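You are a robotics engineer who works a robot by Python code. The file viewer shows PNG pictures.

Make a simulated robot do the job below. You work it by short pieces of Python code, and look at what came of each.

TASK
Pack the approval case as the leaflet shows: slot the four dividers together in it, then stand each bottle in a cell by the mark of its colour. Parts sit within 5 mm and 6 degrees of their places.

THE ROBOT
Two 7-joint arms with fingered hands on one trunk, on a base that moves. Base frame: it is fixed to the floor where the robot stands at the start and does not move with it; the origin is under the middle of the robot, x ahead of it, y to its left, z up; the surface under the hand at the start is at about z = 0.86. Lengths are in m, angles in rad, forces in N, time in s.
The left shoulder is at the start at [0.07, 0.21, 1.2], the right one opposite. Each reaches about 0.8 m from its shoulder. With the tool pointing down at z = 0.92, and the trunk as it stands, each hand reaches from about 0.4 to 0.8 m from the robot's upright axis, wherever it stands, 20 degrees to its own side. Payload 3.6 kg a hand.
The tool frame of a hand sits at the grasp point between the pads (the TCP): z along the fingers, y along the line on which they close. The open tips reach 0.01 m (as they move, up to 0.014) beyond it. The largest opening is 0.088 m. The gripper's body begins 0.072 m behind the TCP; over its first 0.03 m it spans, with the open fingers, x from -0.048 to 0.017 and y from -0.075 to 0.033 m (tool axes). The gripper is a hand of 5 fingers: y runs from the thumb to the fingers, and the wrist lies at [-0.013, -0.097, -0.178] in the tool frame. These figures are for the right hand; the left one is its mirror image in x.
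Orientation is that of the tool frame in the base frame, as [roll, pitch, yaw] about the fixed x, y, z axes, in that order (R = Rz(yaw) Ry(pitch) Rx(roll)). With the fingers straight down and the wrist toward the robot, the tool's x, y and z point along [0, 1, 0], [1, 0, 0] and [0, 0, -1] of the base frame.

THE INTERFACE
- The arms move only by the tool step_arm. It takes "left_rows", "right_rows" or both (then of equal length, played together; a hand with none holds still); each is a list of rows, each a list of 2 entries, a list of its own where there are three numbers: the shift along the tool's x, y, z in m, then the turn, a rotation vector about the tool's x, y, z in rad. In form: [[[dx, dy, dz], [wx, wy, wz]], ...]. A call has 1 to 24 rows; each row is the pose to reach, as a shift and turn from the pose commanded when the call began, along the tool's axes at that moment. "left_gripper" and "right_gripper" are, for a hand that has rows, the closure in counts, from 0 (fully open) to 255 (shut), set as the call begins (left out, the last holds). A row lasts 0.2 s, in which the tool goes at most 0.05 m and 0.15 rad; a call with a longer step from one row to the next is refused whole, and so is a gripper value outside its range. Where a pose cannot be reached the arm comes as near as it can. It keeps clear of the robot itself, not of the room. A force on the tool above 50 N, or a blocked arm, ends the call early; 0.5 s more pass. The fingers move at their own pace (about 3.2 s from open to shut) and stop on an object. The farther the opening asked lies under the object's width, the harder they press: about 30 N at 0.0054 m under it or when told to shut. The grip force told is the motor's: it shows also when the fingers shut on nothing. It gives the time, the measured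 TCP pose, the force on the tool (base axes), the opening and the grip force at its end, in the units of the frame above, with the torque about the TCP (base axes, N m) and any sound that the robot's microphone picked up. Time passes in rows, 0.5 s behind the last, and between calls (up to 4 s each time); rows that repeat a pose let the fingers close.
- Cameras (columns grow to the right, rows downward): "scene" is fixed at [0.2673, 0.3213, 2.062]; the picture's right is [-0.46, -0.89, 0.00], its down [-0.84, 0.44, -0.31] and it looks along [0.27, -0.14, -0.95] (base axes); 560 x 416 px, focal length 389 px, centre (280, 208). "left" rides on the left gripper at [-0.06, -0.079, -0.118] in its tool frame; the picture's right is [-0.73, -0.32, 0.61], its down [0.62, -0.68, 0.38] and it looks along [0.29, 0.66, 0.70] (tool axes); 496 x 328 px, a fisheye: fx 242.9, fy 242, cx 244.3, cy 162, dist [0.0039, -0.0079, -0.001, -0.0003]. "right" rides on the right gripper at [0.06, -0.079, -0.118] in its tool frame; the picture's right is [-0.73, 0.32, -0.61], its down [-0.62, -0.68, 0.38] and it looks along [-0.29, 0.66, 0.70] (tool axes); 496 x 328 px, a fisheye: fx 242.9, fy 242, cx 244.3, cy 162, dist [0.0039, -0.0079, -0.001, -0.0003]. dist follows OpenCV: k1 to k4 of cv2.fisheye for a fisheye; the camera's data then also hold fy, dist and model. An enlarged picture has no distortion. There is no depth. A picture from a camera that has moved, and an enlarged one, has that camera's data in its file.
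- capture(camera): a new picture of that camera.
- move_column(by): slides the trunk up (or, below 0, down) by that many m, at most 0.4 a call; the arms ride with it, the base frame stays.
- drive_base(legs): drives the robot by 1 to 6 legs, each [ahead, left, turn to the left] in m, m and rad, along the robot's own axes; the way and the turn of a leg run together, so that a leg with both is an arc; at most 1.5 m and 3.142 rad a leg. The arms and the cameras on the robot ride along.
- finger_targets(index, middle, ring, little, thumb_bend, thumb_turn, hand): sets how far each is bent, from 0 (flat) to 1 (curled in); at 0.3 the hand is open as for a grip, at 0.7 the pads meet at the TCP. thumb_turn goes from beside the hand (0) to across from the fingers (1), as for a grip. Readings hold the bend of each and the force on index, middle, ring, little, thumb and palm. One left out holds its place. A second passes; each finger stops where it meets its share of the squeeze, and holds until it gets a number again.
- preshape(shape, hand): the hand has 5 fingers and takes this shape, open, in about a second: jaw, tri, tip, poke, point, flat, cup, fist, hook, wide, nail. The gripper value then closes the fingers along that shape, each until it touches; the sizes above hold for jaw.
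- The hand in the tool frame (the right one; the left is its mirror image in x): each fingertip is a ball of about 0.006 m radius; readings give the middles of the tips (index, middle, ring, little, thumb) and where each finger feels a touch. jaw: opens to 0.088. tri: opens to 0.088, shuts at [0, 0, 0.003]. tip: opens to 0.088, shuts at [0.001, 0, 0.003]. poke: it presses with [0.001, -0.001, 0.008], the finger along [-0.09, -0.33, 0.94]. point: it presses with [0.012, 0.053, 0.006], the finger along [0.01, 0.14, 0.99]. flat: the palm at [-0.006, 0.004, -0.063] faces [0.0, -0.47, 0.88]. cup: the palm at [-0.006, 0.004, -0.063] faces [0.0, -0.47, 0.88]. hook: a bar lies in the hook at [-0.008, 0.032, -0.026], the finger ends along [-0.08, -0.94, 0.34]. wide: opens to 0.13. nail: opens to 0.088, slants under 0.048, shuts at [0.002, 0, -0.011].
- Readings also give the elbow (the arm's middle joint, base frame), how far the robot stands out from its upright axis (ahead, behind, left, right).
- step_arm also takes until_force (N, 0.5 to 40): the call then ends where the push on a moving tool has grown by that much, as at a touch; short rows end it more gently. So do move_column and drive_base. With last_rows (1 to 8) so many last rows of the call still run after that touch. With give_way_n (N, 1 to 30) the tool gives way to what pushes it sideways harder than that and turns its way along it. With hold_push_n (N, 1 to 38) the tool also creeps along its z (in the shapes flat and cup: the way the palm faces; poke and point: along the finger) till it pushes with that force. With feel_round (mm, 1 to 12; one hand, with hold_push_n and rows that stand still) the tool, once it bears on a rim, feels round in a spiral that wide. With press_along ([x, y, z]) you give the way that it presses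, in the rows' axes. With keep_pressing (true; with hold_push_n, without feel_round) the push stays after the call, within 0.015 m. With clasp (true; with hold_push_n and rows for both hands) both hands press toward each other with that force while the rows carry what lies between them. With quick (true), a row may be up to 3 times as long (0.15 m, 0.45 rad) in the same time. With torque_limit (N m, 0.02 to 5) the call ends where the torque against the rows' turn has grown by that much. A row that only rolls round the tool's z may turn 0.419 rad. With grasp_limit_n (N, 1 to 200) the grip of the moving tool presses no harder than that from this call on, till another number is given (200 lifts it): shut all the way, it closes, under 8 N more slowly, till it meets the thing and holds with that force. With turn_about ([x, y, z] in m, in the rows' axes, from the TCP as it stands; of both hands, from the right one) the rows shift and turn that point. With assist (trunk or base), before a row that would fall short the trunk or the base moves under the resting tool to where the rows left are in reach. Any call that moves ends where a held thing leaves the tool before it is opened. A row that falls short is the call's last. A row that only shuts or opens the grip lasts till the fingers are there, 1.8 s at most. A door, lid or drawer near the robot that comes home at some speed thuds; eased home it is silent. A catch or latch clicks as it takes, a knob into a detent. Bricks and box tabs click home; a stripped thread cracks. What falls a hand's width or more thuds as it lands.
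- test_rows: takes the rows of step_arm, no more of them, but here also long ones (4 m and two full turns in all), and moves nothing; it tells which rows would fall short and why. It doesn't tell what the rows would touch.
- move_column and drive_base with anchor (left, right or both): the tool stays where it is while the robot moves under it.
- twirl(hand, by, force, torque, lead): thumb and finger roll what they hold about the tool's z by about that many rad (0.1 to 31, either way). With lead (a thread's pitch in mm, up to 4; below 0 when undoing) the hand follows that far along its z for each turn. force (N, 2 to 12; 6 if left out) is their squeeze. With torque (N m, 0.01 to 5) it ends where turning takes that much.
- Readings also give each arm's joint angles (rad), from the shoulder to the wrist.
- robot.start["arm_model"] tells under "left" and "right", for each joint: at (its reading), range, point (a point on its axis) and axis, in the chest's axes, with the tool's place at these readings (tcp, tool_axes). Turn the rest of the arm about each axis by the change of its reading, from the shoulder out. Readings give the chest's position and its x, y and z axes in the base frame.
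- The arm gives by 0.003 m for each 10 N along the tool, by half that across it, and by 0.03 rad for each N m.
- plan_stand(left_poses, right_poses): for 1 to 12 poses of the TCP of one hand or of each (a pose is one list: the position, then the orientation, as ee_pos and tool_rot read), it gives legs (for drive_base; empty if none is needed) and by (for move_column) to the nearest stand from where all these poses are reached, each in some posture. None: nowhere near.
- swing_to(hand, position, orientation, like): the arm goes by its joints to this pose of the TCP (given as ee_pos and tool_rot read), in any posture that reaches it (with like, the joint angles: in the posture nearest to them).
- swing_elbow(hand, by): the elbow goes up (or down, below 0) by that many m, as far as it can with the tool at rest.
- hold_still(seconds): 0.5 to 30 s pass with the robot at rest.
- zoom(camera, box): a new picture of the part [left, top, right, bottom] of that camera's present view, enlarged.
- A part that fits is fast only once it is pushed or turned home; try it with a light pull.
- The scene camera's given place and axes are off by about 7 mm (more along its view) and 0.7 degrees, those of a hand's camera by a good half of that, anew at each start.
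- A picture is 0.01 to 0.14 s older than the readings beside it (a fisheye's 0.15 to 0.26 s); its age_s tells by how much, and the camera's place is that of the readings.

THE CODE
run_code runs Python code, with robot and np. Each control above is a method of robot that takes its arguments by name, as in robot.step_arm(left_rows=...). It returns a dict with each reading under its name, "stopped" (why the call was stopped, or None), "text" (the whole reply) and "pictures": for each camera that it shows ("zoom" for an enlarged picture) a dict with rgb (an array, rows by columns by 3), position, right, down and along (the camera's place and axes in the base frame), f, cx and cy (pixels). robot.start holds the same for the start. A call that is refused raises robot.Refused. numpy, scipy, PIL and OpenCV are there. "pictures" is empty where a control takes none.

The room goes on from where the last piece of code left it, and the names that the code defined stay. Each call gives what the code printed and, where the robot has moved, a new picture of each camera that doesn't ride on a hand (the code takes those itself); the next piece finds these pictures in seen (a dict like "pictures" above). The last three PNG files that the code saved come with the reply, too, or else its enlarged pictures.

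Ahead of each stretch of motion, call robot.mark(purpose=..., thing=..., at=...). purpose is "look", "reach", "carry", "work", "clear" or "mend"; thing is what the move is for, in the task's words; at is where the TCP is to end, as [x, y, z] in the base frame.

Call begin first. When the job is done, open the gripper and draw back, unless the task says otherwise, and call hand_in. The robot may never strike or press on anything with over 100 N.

Request:
begin()

```text
The code runs in /workdir/runs/start0.
time: 0.0
left_ee_pos: [0.4605, 0.3338, 1.1327]
left_tool_rot: [-3.141, 0.001, 1.571]
left_force: [0.1, -0.2, 0.0]
left_moment: [-0.01, 0.01, -0.05]
left_width: 0.0876
left_grasp_force: 0.1
left_shape: jaw
left_bend: [0.3, 0.3, 0.3, 0.3, 0.3, 0.97]
left_finger forces: [0.1, 0.1, 0.0, 0.1, 0.1, 0.0]
left_fingertips: [[-0.0048, 0.0496, 0.0018], [0.0097, 0.0504, 0.003], [0.0226, 0.0499, 0.0002], [0.0362, 0.0482, -0.0152], [0.0007, -0.0502, 0.0012]]
left_joint angles: [1.581, 1.424, -1.185, 2.135, 1.363, -1.41, 0.709]
left_elbow: [0.1405, 0.5115, 1.2101]
right_ee_pos: [0.4839, -0.0264, 1.216]
right_tool_rot: [-3.14, 0.002, 1.572]
right_force: [0.3, 0.0, 0.1]
right_moment: [-0.01, 0.01, -0.02]
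right_width: 0.0876
right_grasp_force: 0.1
right_shape: jaw
right_bend: [0.3, 0.3, 0.3, 0.3, 0.3, 0.97]
right_finger forces: [0.0, 0.0, 0.1, 0.1, 0.0, 0.0]
right_fingertips: [[0.0056, 0.049, 0.0024], [-0.0091, 0.0499, 0.0027], [-0.0226, 0.0495, 0.0002], [-0.0366, 0.0484, -0.0162], [-0.0006, -0.0499, 0.0013]]
right_joint angles: [2.276, 0.452, -1.747, 1.85, 1.58, -1.412, 1.395]
right_elbow: [0.289, -0.3182, 1.3833]
trunk travel left (down, up): [-0.735, 0.205]
robot x, y, heading: [-0.003, -0.0046, 0.001]
stands out: [0.548, 0.267, 0.579, 0.378]
chest position: [0.0028, 0.0015, 1.1998]
chest axes: [[1.0, 0.0, -0.0024], [0.0, 1.0, -0.0011], [0.0024, 0.0011, 1.0]]
at 0 s; pictures: scene
```

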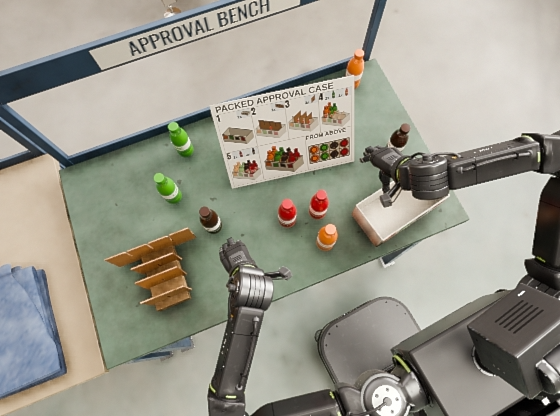

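```python
from PIL import Image
import cv2, json
def sv(p,name,scale=1):
    im=Image.fromarray(p['rgb'] if isinstance(p,dict) else p)
    if scale!=1: im=im.resize((int(im.width*scale),int(im.height*scale)),Image.LANCZOS)
    im.save(name)
def zm(cam,box,name=None,scale=1):
    r=robot.zoom(camera=cam,box=box); p=r['pictures']['zoom']
    if name: sv(p,name,scale)
    return p
p=zm('scene',[205,70,365,195],'a.png',2)
print({k:v for k,v in p.items() if k!='rgb'},p['rgb'].shape)
p2=zm('scene',[95,215,215,320],'b.png',2)
p3=zm('scene',[340,150,470,255],'c.png',2)
print(robot.start.keys())
print(robot.start['arm_model'])
print({k:v for k,v in robot.start['pictures']['scene'].items() if k!='rgb'})
```

```text
{'position': array([0.2673, 0.3213, 2.062 ]), 'right': array([-0.4604, -0.8877,  0.    ]), 'down': array([-0.8449,  0.4382, -0.3068]), 'along': array([ 0.2724, -0.1413, -0.9518]), 'f': 1294.2, 'cx': 263.4, 'cy': 459.3, 'age_s': 0.111} (416, 560, 3)
dict_keys(['stopped', 'text', 'time', 'left_ee_pos', 'left_tool_rot', 'left_force', 'left_moment', 'left_width', 'left_grasp_force', 'left_shape', 'left_bend', 'left_finger forces', 'left_fingertips', 'left_joint angles', 'left_elbow', 'right_ee_pos', 'right_tool_rot', 'right_force', 'right_moment', 'right_width', 'right_grasp_force', 'right_shape', 'right_bend', 'right_finger forces', 'right_fingertips', 'right_joint angles', 'right_elbow', 'trunk travel left (down, up)', 'robot x, y, heading', 'stands out', 'chest position', 'chest axes', 'pictures', 'arm_model'])
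{'left': {'at': [1.5804, 1.42471, -1.18508, 2.13436, 1.36363, -1.41092, 0.7086], 'range': [[-1.15192, 2.96706], [-0.40143, 2.56563], [-2.56563, 2.56563], [0.03491, 2.51327], [-2.86234, 2.86234], [-1.41372, 1.41372], [-3.00197, 3.00197]], 'point': [[0.0672, 0.141, 0.0005], [0.0672, 0.2089, 0.0005], [0.0806, 0.3, 0.0008], [0.1384, 0.5085, 0.0127], [0.2208, 0.4708, 0.0491], [0.358, 0.3435, 0.1136], [0.3913, 0.3436, 0.0698]], 'axis': [[0.0, -1.0, -0.0011], [-0.012, -0.0011, 0.9999], [-0.1456, -0.9893, -0.0029], [0.3834, -0.0538, -0.922], [-0.6932, 0.6429, -0.3257], [-0.5184, -0.7588, -0.3944], [-0.6047, -0.0009, 0.7965]], 'slides': [False, False, False, False, False, False, False], 'tcp': [0.4556, 0.3311, -0.0639], 'tool_axes': [[0.0, 1.0, 0.0012], [1.0, 0.0, 0.0036], [0.0036, 0.0012, -1.0]]}, 'right': {'at': [2.27591, 0.45152, -1.74673, 1.85057, 1.58005, -1.41162, 1.39382], 'range': [[-1.15192, 2.96706], [-0.40143, 2.56563], [-2.56563, 2.56563], [0.03491, 2.51327], [-2.86234, 2.86234], [-1.41372, 1.41372], [-3.00197, 3.00197]], 'point': [[0.0672, -0.1437, 0.0001], [0.0672, -0.2116, 0.0001], [0.1301, -0.2519, 0.0538], [0.2898, -0.3199, 0.1836], [0.3343, -0.2344, 0.1993], [0.3807, -0.042, 0.1953], [0.4139, -0.0419, 0.1515]], 'axis': [[0.0, -1.0, -0.0011], [0.6499, 0.0009, -0.76], [0.6839, -0.437, 0.5843], [-0.5818, 0.1566, 0.7981], [0.2342, 0.972, -0.02], [0.7842, -0.1768, 0.5948], [0.6045, 0.001, -0.7966]], 'slides': [False, False, False, False, False, False, False], 'tcp': [0.4781, -0.0291, 0.0178], 'tool_axes': [[0.0, 1.0, 0.0012], [1.0, 0.0, 0.0033], [0.0033, 0.0012, -1.0]]}}
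{'position': array([0.2673, 0.3213, 2.062 ]), 'right': array([-0.4604, -0.8877,  0.    ]), 'down': array([-0.8449,  0.4382, -0.3068]), 'along': array([ 0.2724, -0.1413, -0.9518]), 'f': 388.9, 'cx': 280.0, 'cy': 208.0, 'age_s': 0.111}
at 0 s; pictures: a.png, b.png, c.png
```

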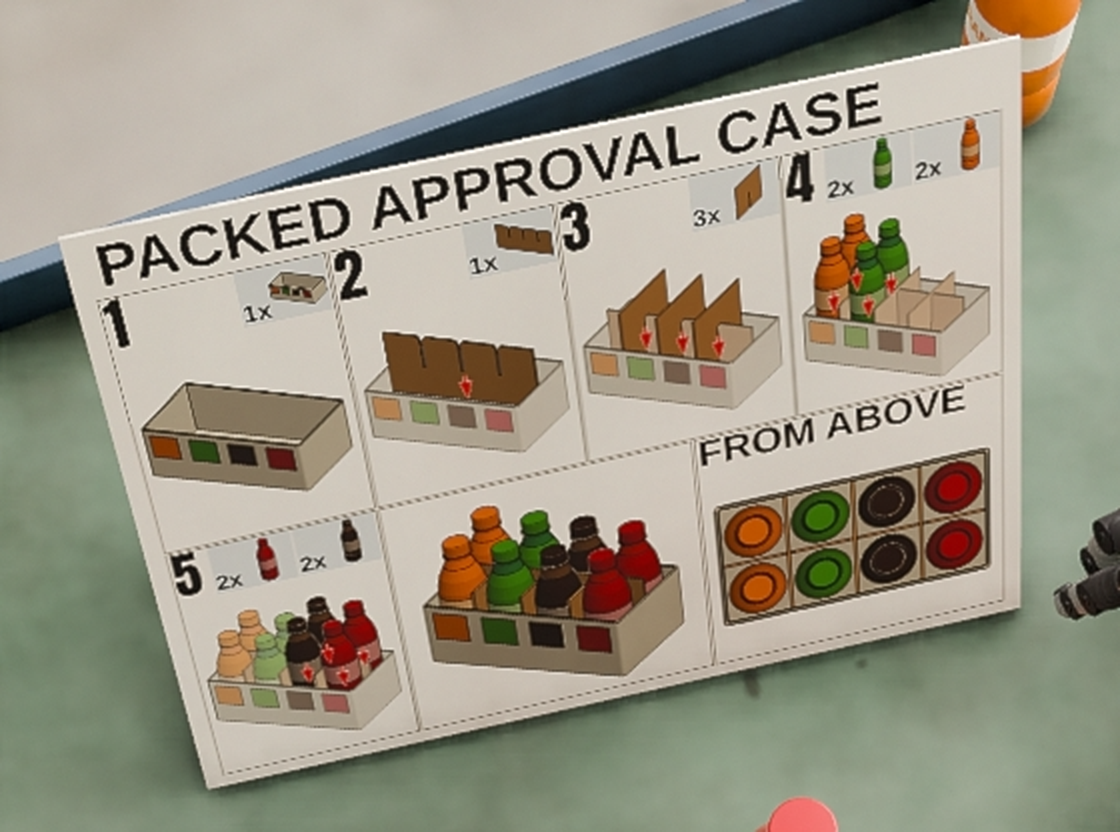

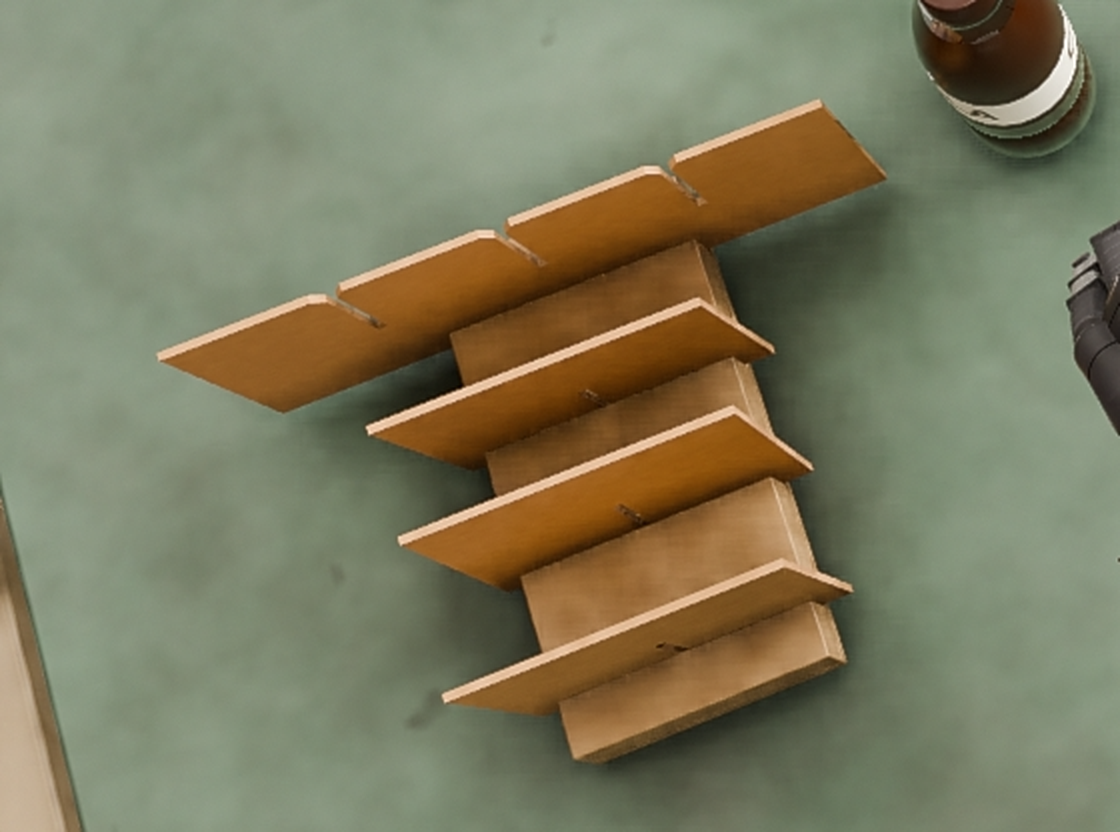

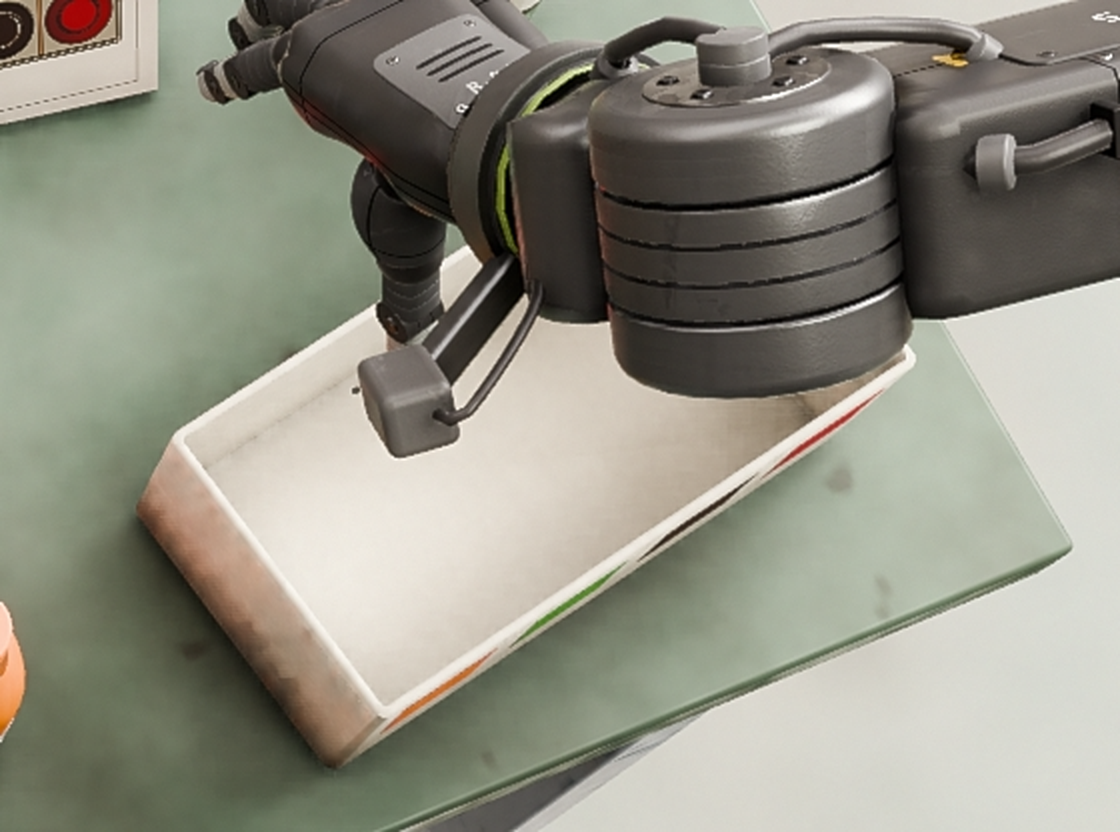

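```python
L0=robot.capture(camera='left')['pictures']['left']; R0=robot.capture(camera='right')['pictures']['right']
S0=robot.capture(camera='scene')['pictures']['scene']
sv(L0,'a.png',2); sv(R0,'b.png',2); sv(S0,'c.png',2.5)
print({k:v for k,v in L0.items() if k!='rgb'})
print({k:v for k,v in R0.items() if k!='rgb'})
```

```text
{'position': array([0.3812, 0.2732, 1.2514]), 'right': array([-0.3234, -0.7262, -0.6067]), 'down': array([-0.682 ,  0.6233, -0.3825]), 'along': array([ 0.656 ,  0.29  , -0.6968]), 'f': 242.9, 'cx': 244.3, 'cy': 162.0, 'fy': 242.0, 'dist': array([ 0.0039, -0.0079, -0.001 , -0.0003]), 'model': 'fisheye', 'age_s': 0.217}
{'position': array([0.4054, 0.0339, 1.3333]), 'right': array([ 0.3232, -0.7252,  0.608 ]), 'down': array([-0.6819, -0.6239, -0.3817]), 'along': array([ 0.6561, -0.2912, -0.6963]), 'f': 242.9, 'cx': 244.3, 'cy': 162.0, 'fy': 242.0, 'dist': array([ 0.0039, -0.0079, -0.001 , -0.0003]), 'model': 'fisheye', 'age_s': 0.214}
at 0 s; pictures: a.png, b.png, c.png
```

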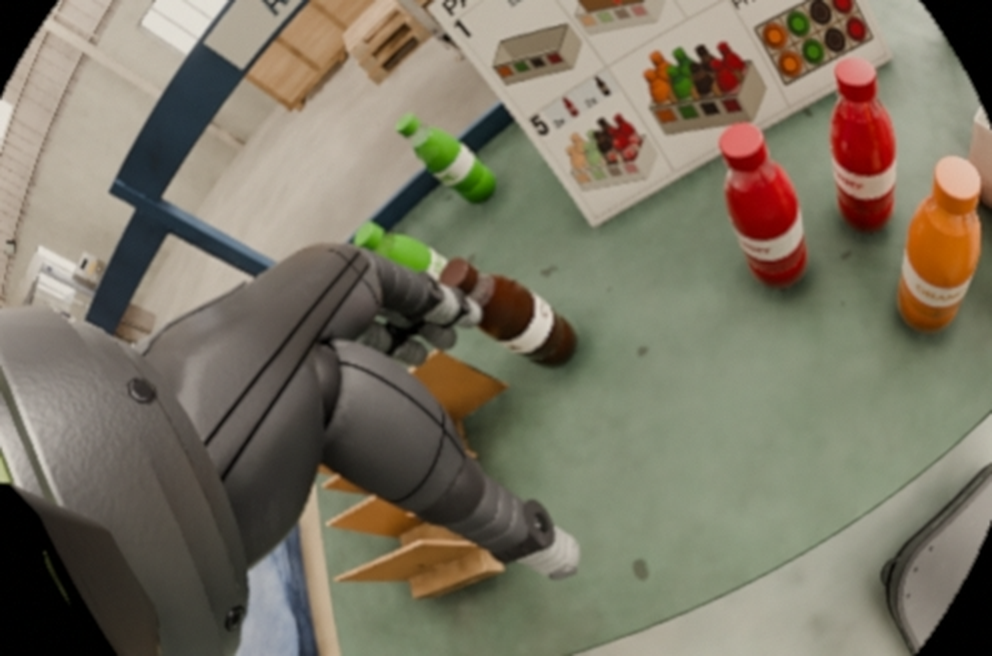

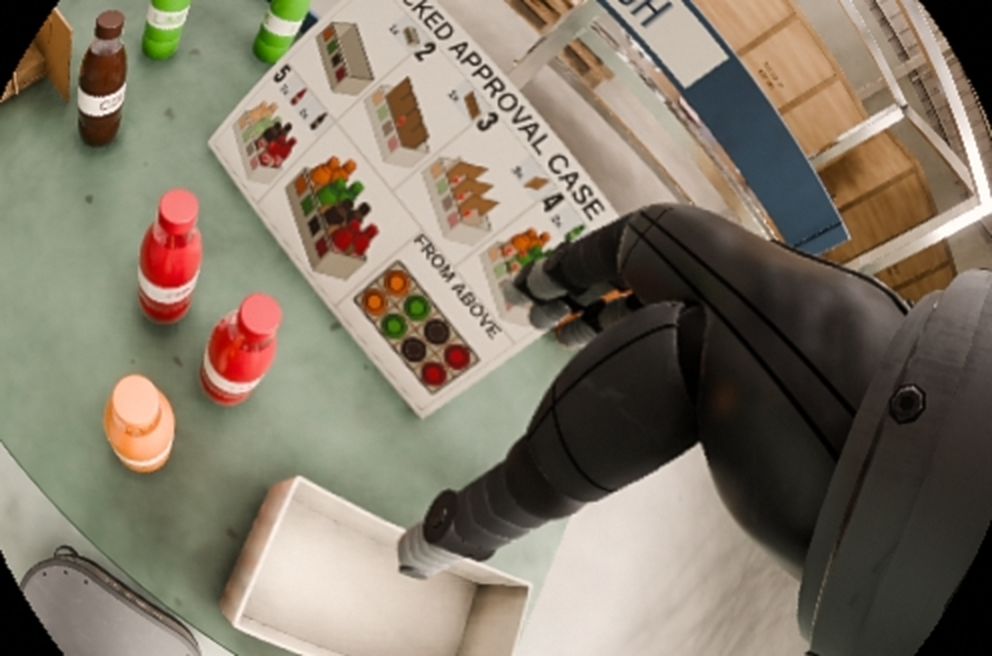

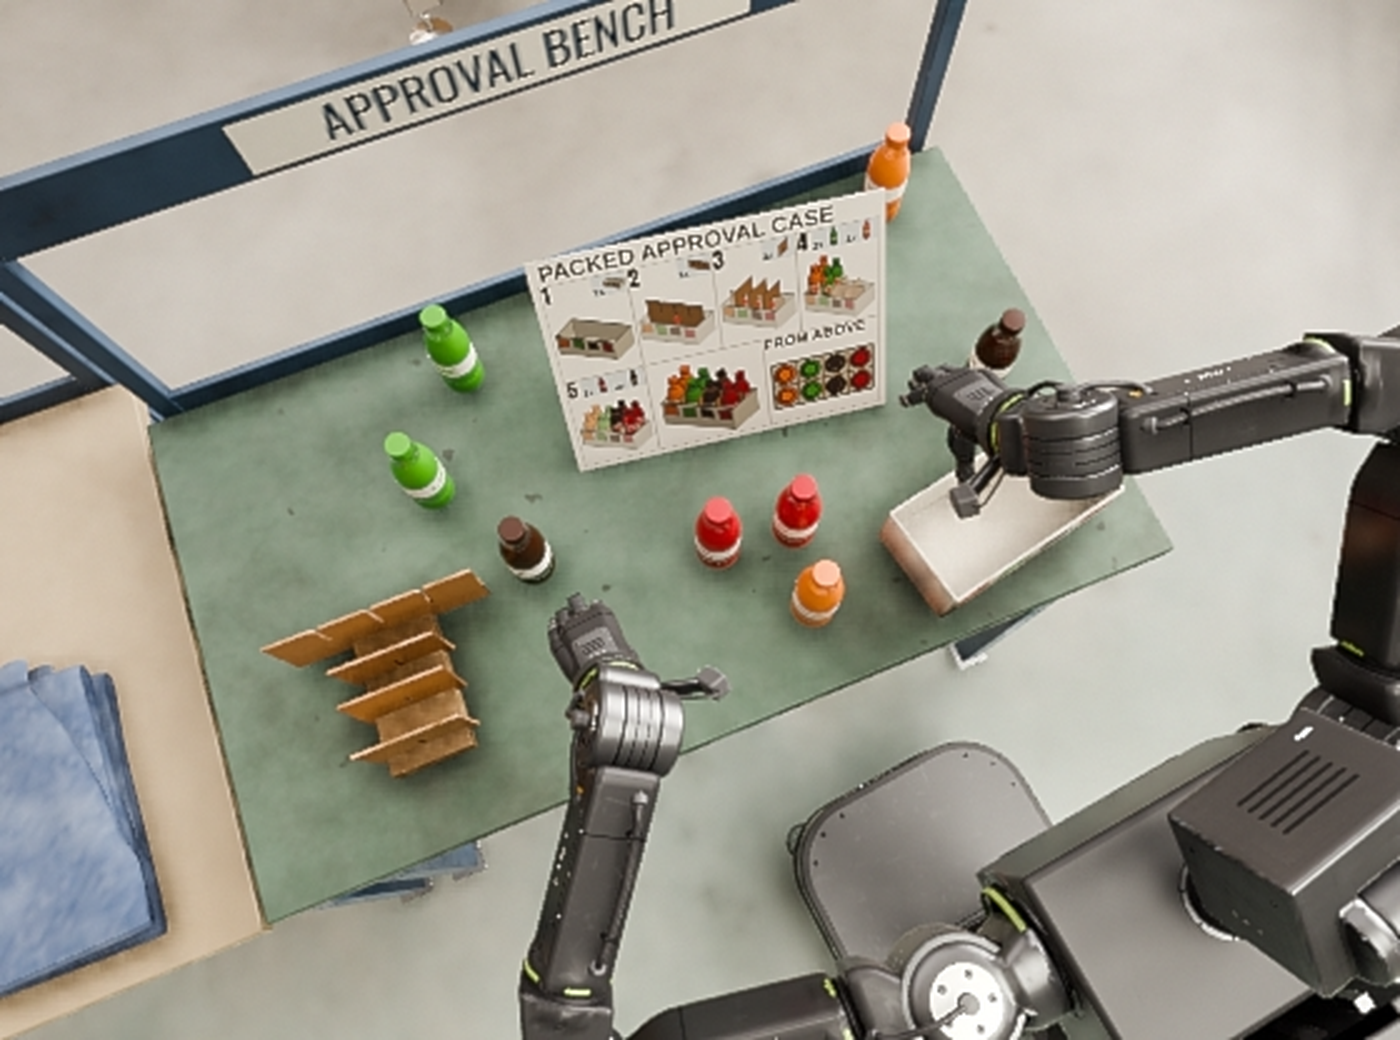

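```python
from scipy.spatial.transform import Rotation as Rot
from scipy.optimize import least_squares
from PIL import ImageDraw
np.set_printoptions(precision=4,suppress=True,linewidth=160)
def camR(p): return np.array([p['right'],p['down'],p['along']]).T
def ray(p,u,v):
    if p.get('model')=='fisheye':
        K=np.array([[p['f'],0,p['cx']],[0,p['fy'],p['cy']],[0,0,1.]])
        xy=cv2.fisheye.undistortPoints(np.array([[[u,v]]],float),K,np.array(p['dist'],float))[0,0]
    else:
        xy=[(u-p['cx'])/p['f'],(v-p['cy'])/p.get('fy',p['f'])]
    d=camR(p)@np.array([xy[0],xy[1],1.]); return np.array(p['position'],float),d/np.linalg.norm(d)
def proj(p,X):
    X=np.atleast_2d(np.array(X,float)); c=(X-p['position'])@camR(p)
    if p.get('model')=='fisheye':
        r=np.hypot(c[:,0],c[:,1]); th=np.arctan2(r,c[:,2]); k=p['dist']
        td=th*(1+k[0]*th**2+k[1]*th**4+k[2]*th**6+k[3]*th**8)
        s=td/np.maximum(r,1e-9)
        return np.c_[p['cx']+p['f']*c[:,0]*s,p['cy']+p['fy']*c[:,1]*s]
    return np.c_[p['cx']+p['f']*c[:,0]/c[:,2],p['cy']+p.get('fy',p['f'])*c[:,1]/c[:,2]]
def onz(p,u,v,z):
    o,d=ray(p,u,v); return o+d*(z-o[2])/d[2]
def tri(obs):
    A=np.zeros((3,3));b=np.zeros(3);rs=[]
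    for p,u,v in obs:
        o,d=ray(p,u,v);M=np.eye(3)-np.outer(d,d);A+=M;b+=M@o;rs.append((o,M))
    X=np.linalg.solve(A,b); return X,[round(float(np.linalg.norm(M@(X-o)))*1000,1) for o,M in rs]
def info(p): return {k:v for k,v in p.items() if k!='rgb'}
Zr=zm('scene',[100,222,200,314],'a.png',2)
print(info(Zr))
Zc=zm('scene',[345,170,455,252],'b.png',2)
ZRc=zm('right',[100,220,280,328],'c.png',2)
print(info(ZRc),ZRc['rgb'].shape)
for n,(u,v) in dict(a=(268,925),b=(1172,547),c=(940,147),d=(150,428)).items(): print(n,onz(S0,u/2.5,v/2.5,0.86))
```

```text
{'position': array([0.2673, 0.3213, 2.062 ]), 'right': array([-0.4604, -0.8877,  0.    ]), 'down': array([-0.8449,  0.4382, -0.3068]), 'along': array([ 0.2724, -0.1413, -0.9518]), 'f': 1758.4, 'cx': 867.8, 'cy': -63.3, 'age_s': 0.111}
{'position': array([0.4054, 0.0339, 1.3333]), 'right': array([ 0.3232, -0.7252,  0.608 ]), 'down': array([-0.6819, -0.6239, -0.3817]), 'along': array([ 0.6561, -0.2912, -0.6963]), 'f': 486.6, 'cx': 409.7, 'cy': -48.7, 'age_s': 0.214} (496, 496, 3)
a [0.4065 0.8064 0.86  ]
b [ 0.2991 -0.3797  0.86  ]
c [ 0.9632 -0.4404  0.86  ]
d [1.0655 0.7374 0.86  ]
at 0 s; pictures: a.png, b.png, c.png
```

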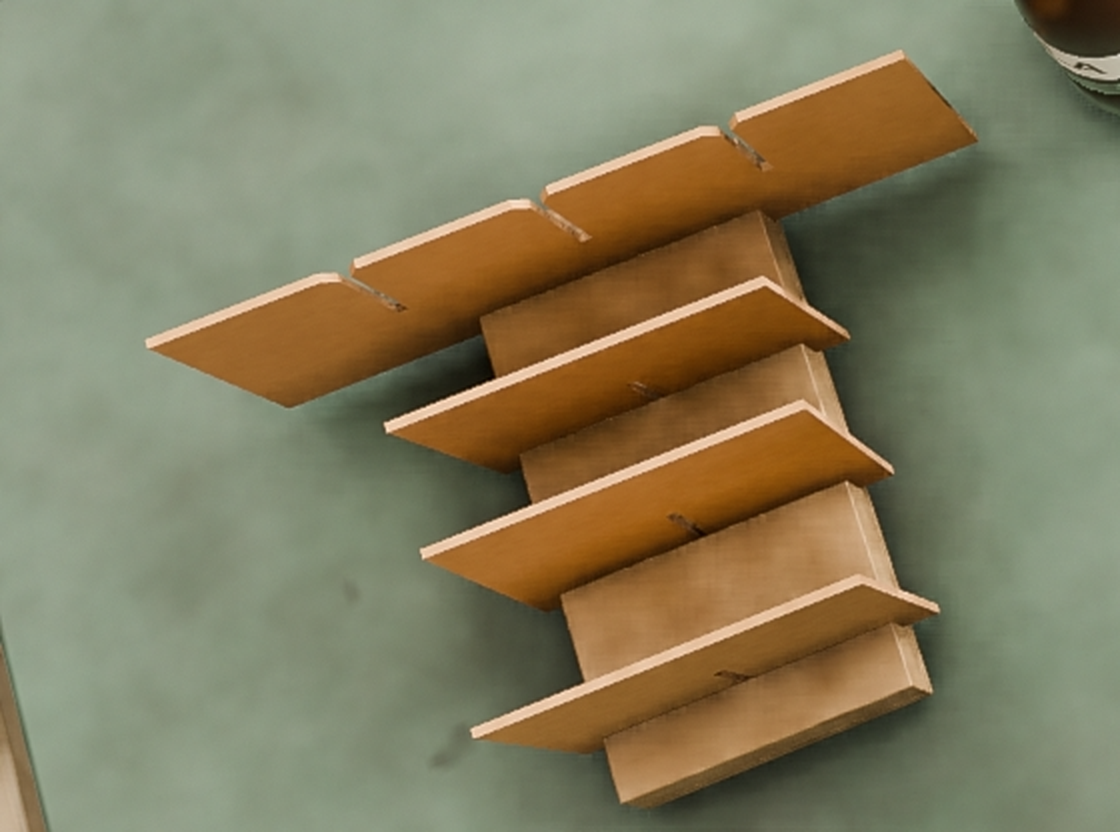

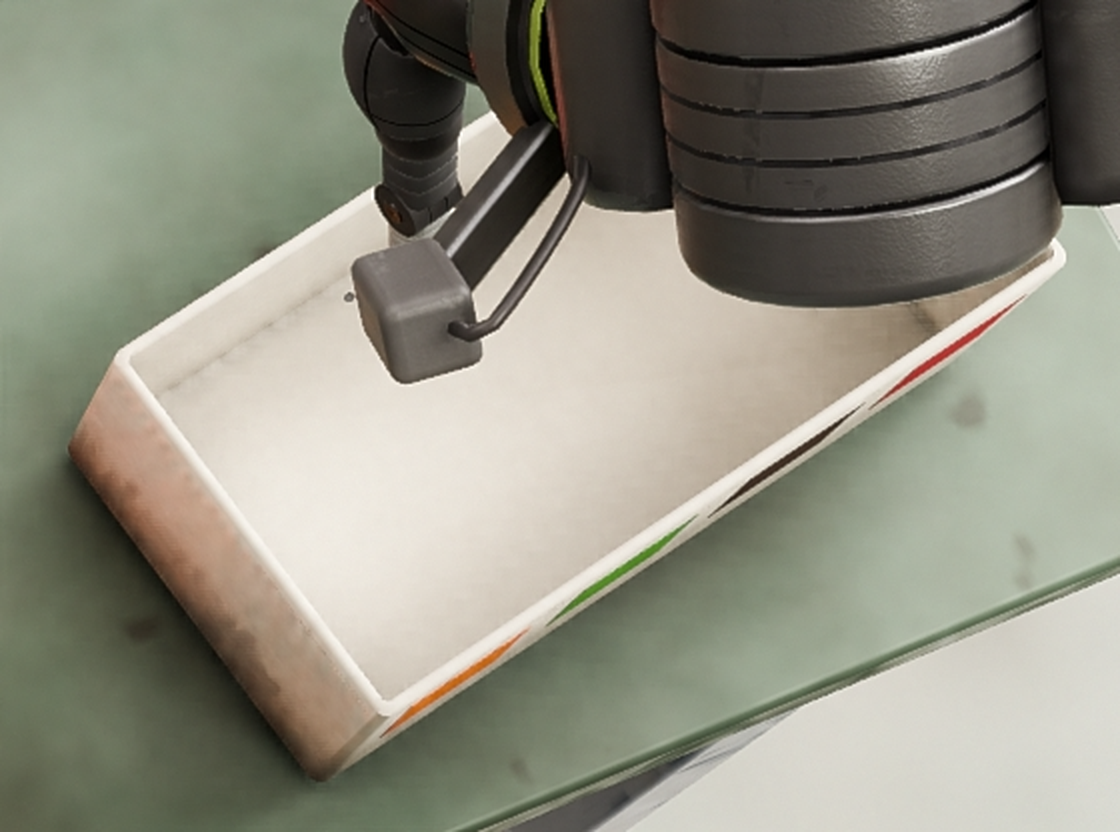

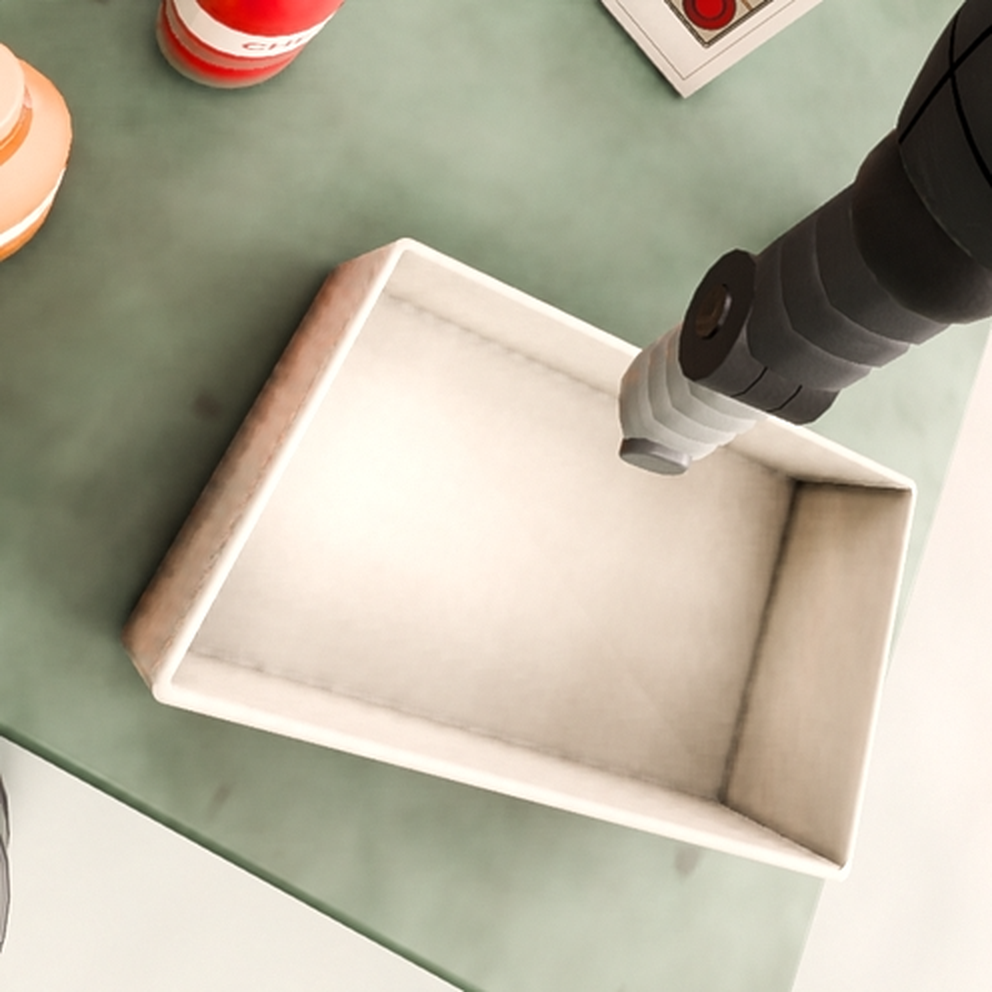

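```python
for n,a,b in [('A',(117,352),(403,238)),('B',(388,715),(153,697)),('C',(1067,256),(849,878)),('A0',(69,452),(330,272)),('B0',(319,781),(123,640)),('spot',(143,628),(207,407)),('spot2',(967,412),(686,857))]:
    print(n,tri([(Zc,a[0]/2,a[1]/2),(ZRc,b[0]/2,b[1]/2)]))
ZLr=zm('left',[150,165,290,305],'a.png',2)
ZLb=zm('left',[340,10,496,175],'b.png',2)
ZRb=zm('right',[0,0,240,240],'c.png',2)
```

```text
A (array([ 0.4659, -0.0092,  1.0851]), [4.1, 4.1])
B (array([ 0.3652, -0.0579,  0.9449]), [11.1, 11.1])
C (array([ 0.3945, -0.36  ,  0.8856]), [4.0, 4.0])
A0 (array([ 0.4692, -0.0143,  0.9867]), [7.0, 7.0])
B0 (array([ 0.366 , -0.0554,  0.8666]), [12.6, 12.6])
spot (array([ 0.4261, -0.0192,  0.93  ]), [11.1, 11.1])
spot2 (array([ 0.3752, -0.3777,  0.7408]), [1.3, 1.3])
at 0 s; pictures: a.png, b.png, c.png
```

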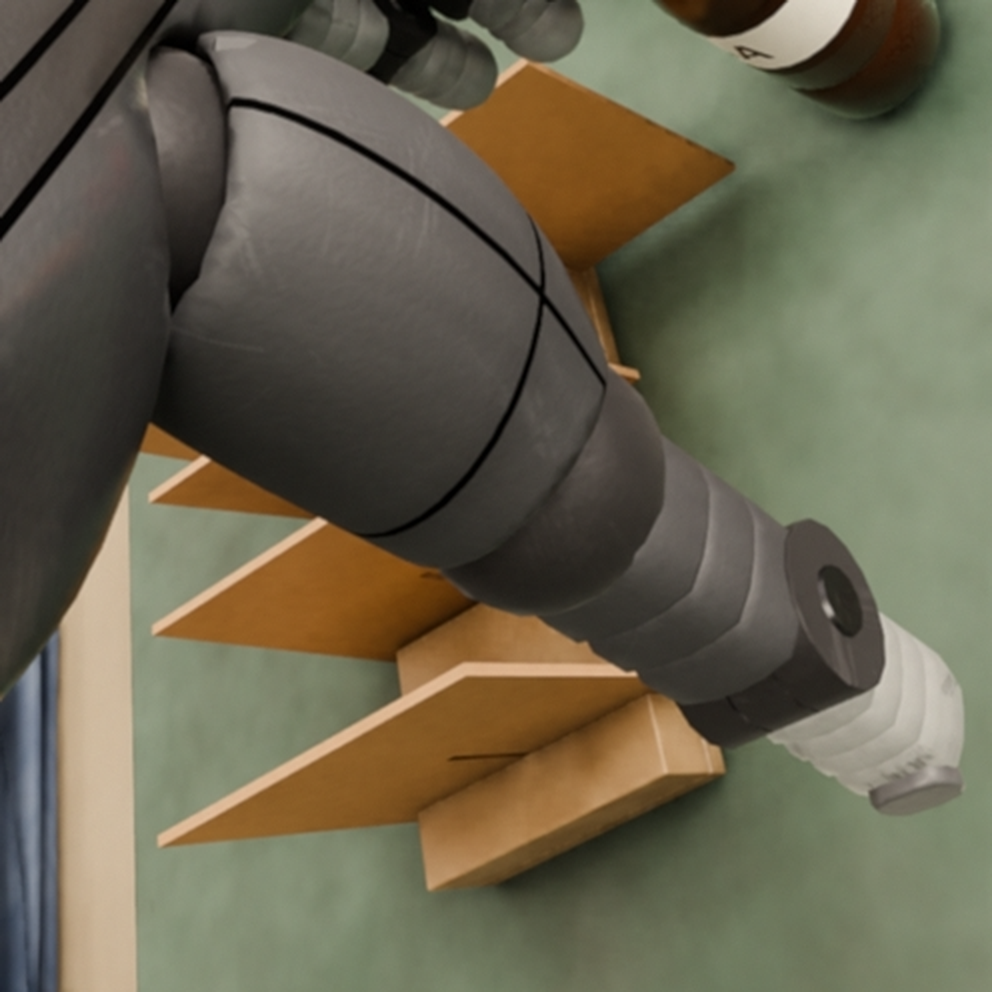

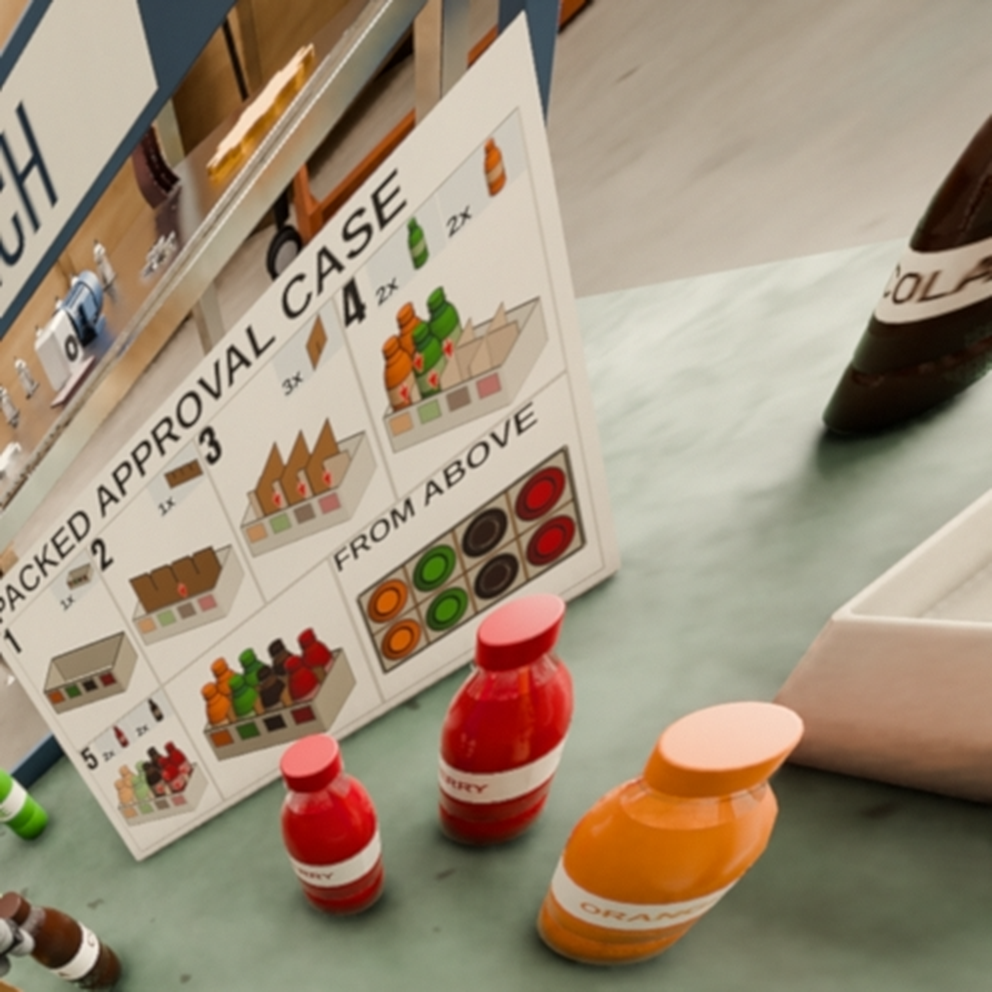

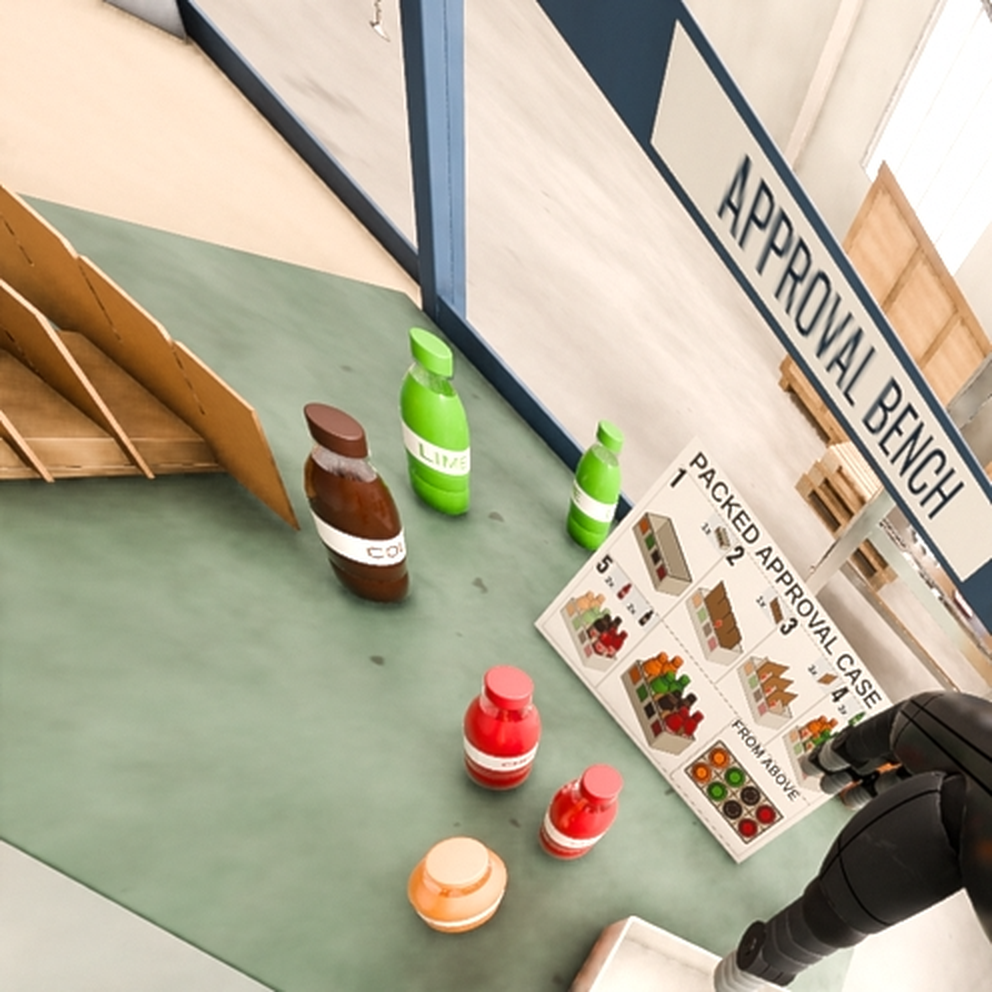

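```python
Zm=zm('scene',[255,165,375,255],'a.png',2)
Zg=zm('scene',[140,115,260,245],'b.png',2)
Zo=zm('scene',[320,40,440,160],'c.png',2)
```

```text
at 0 s; pictures: a.png, b.png, c.png
```

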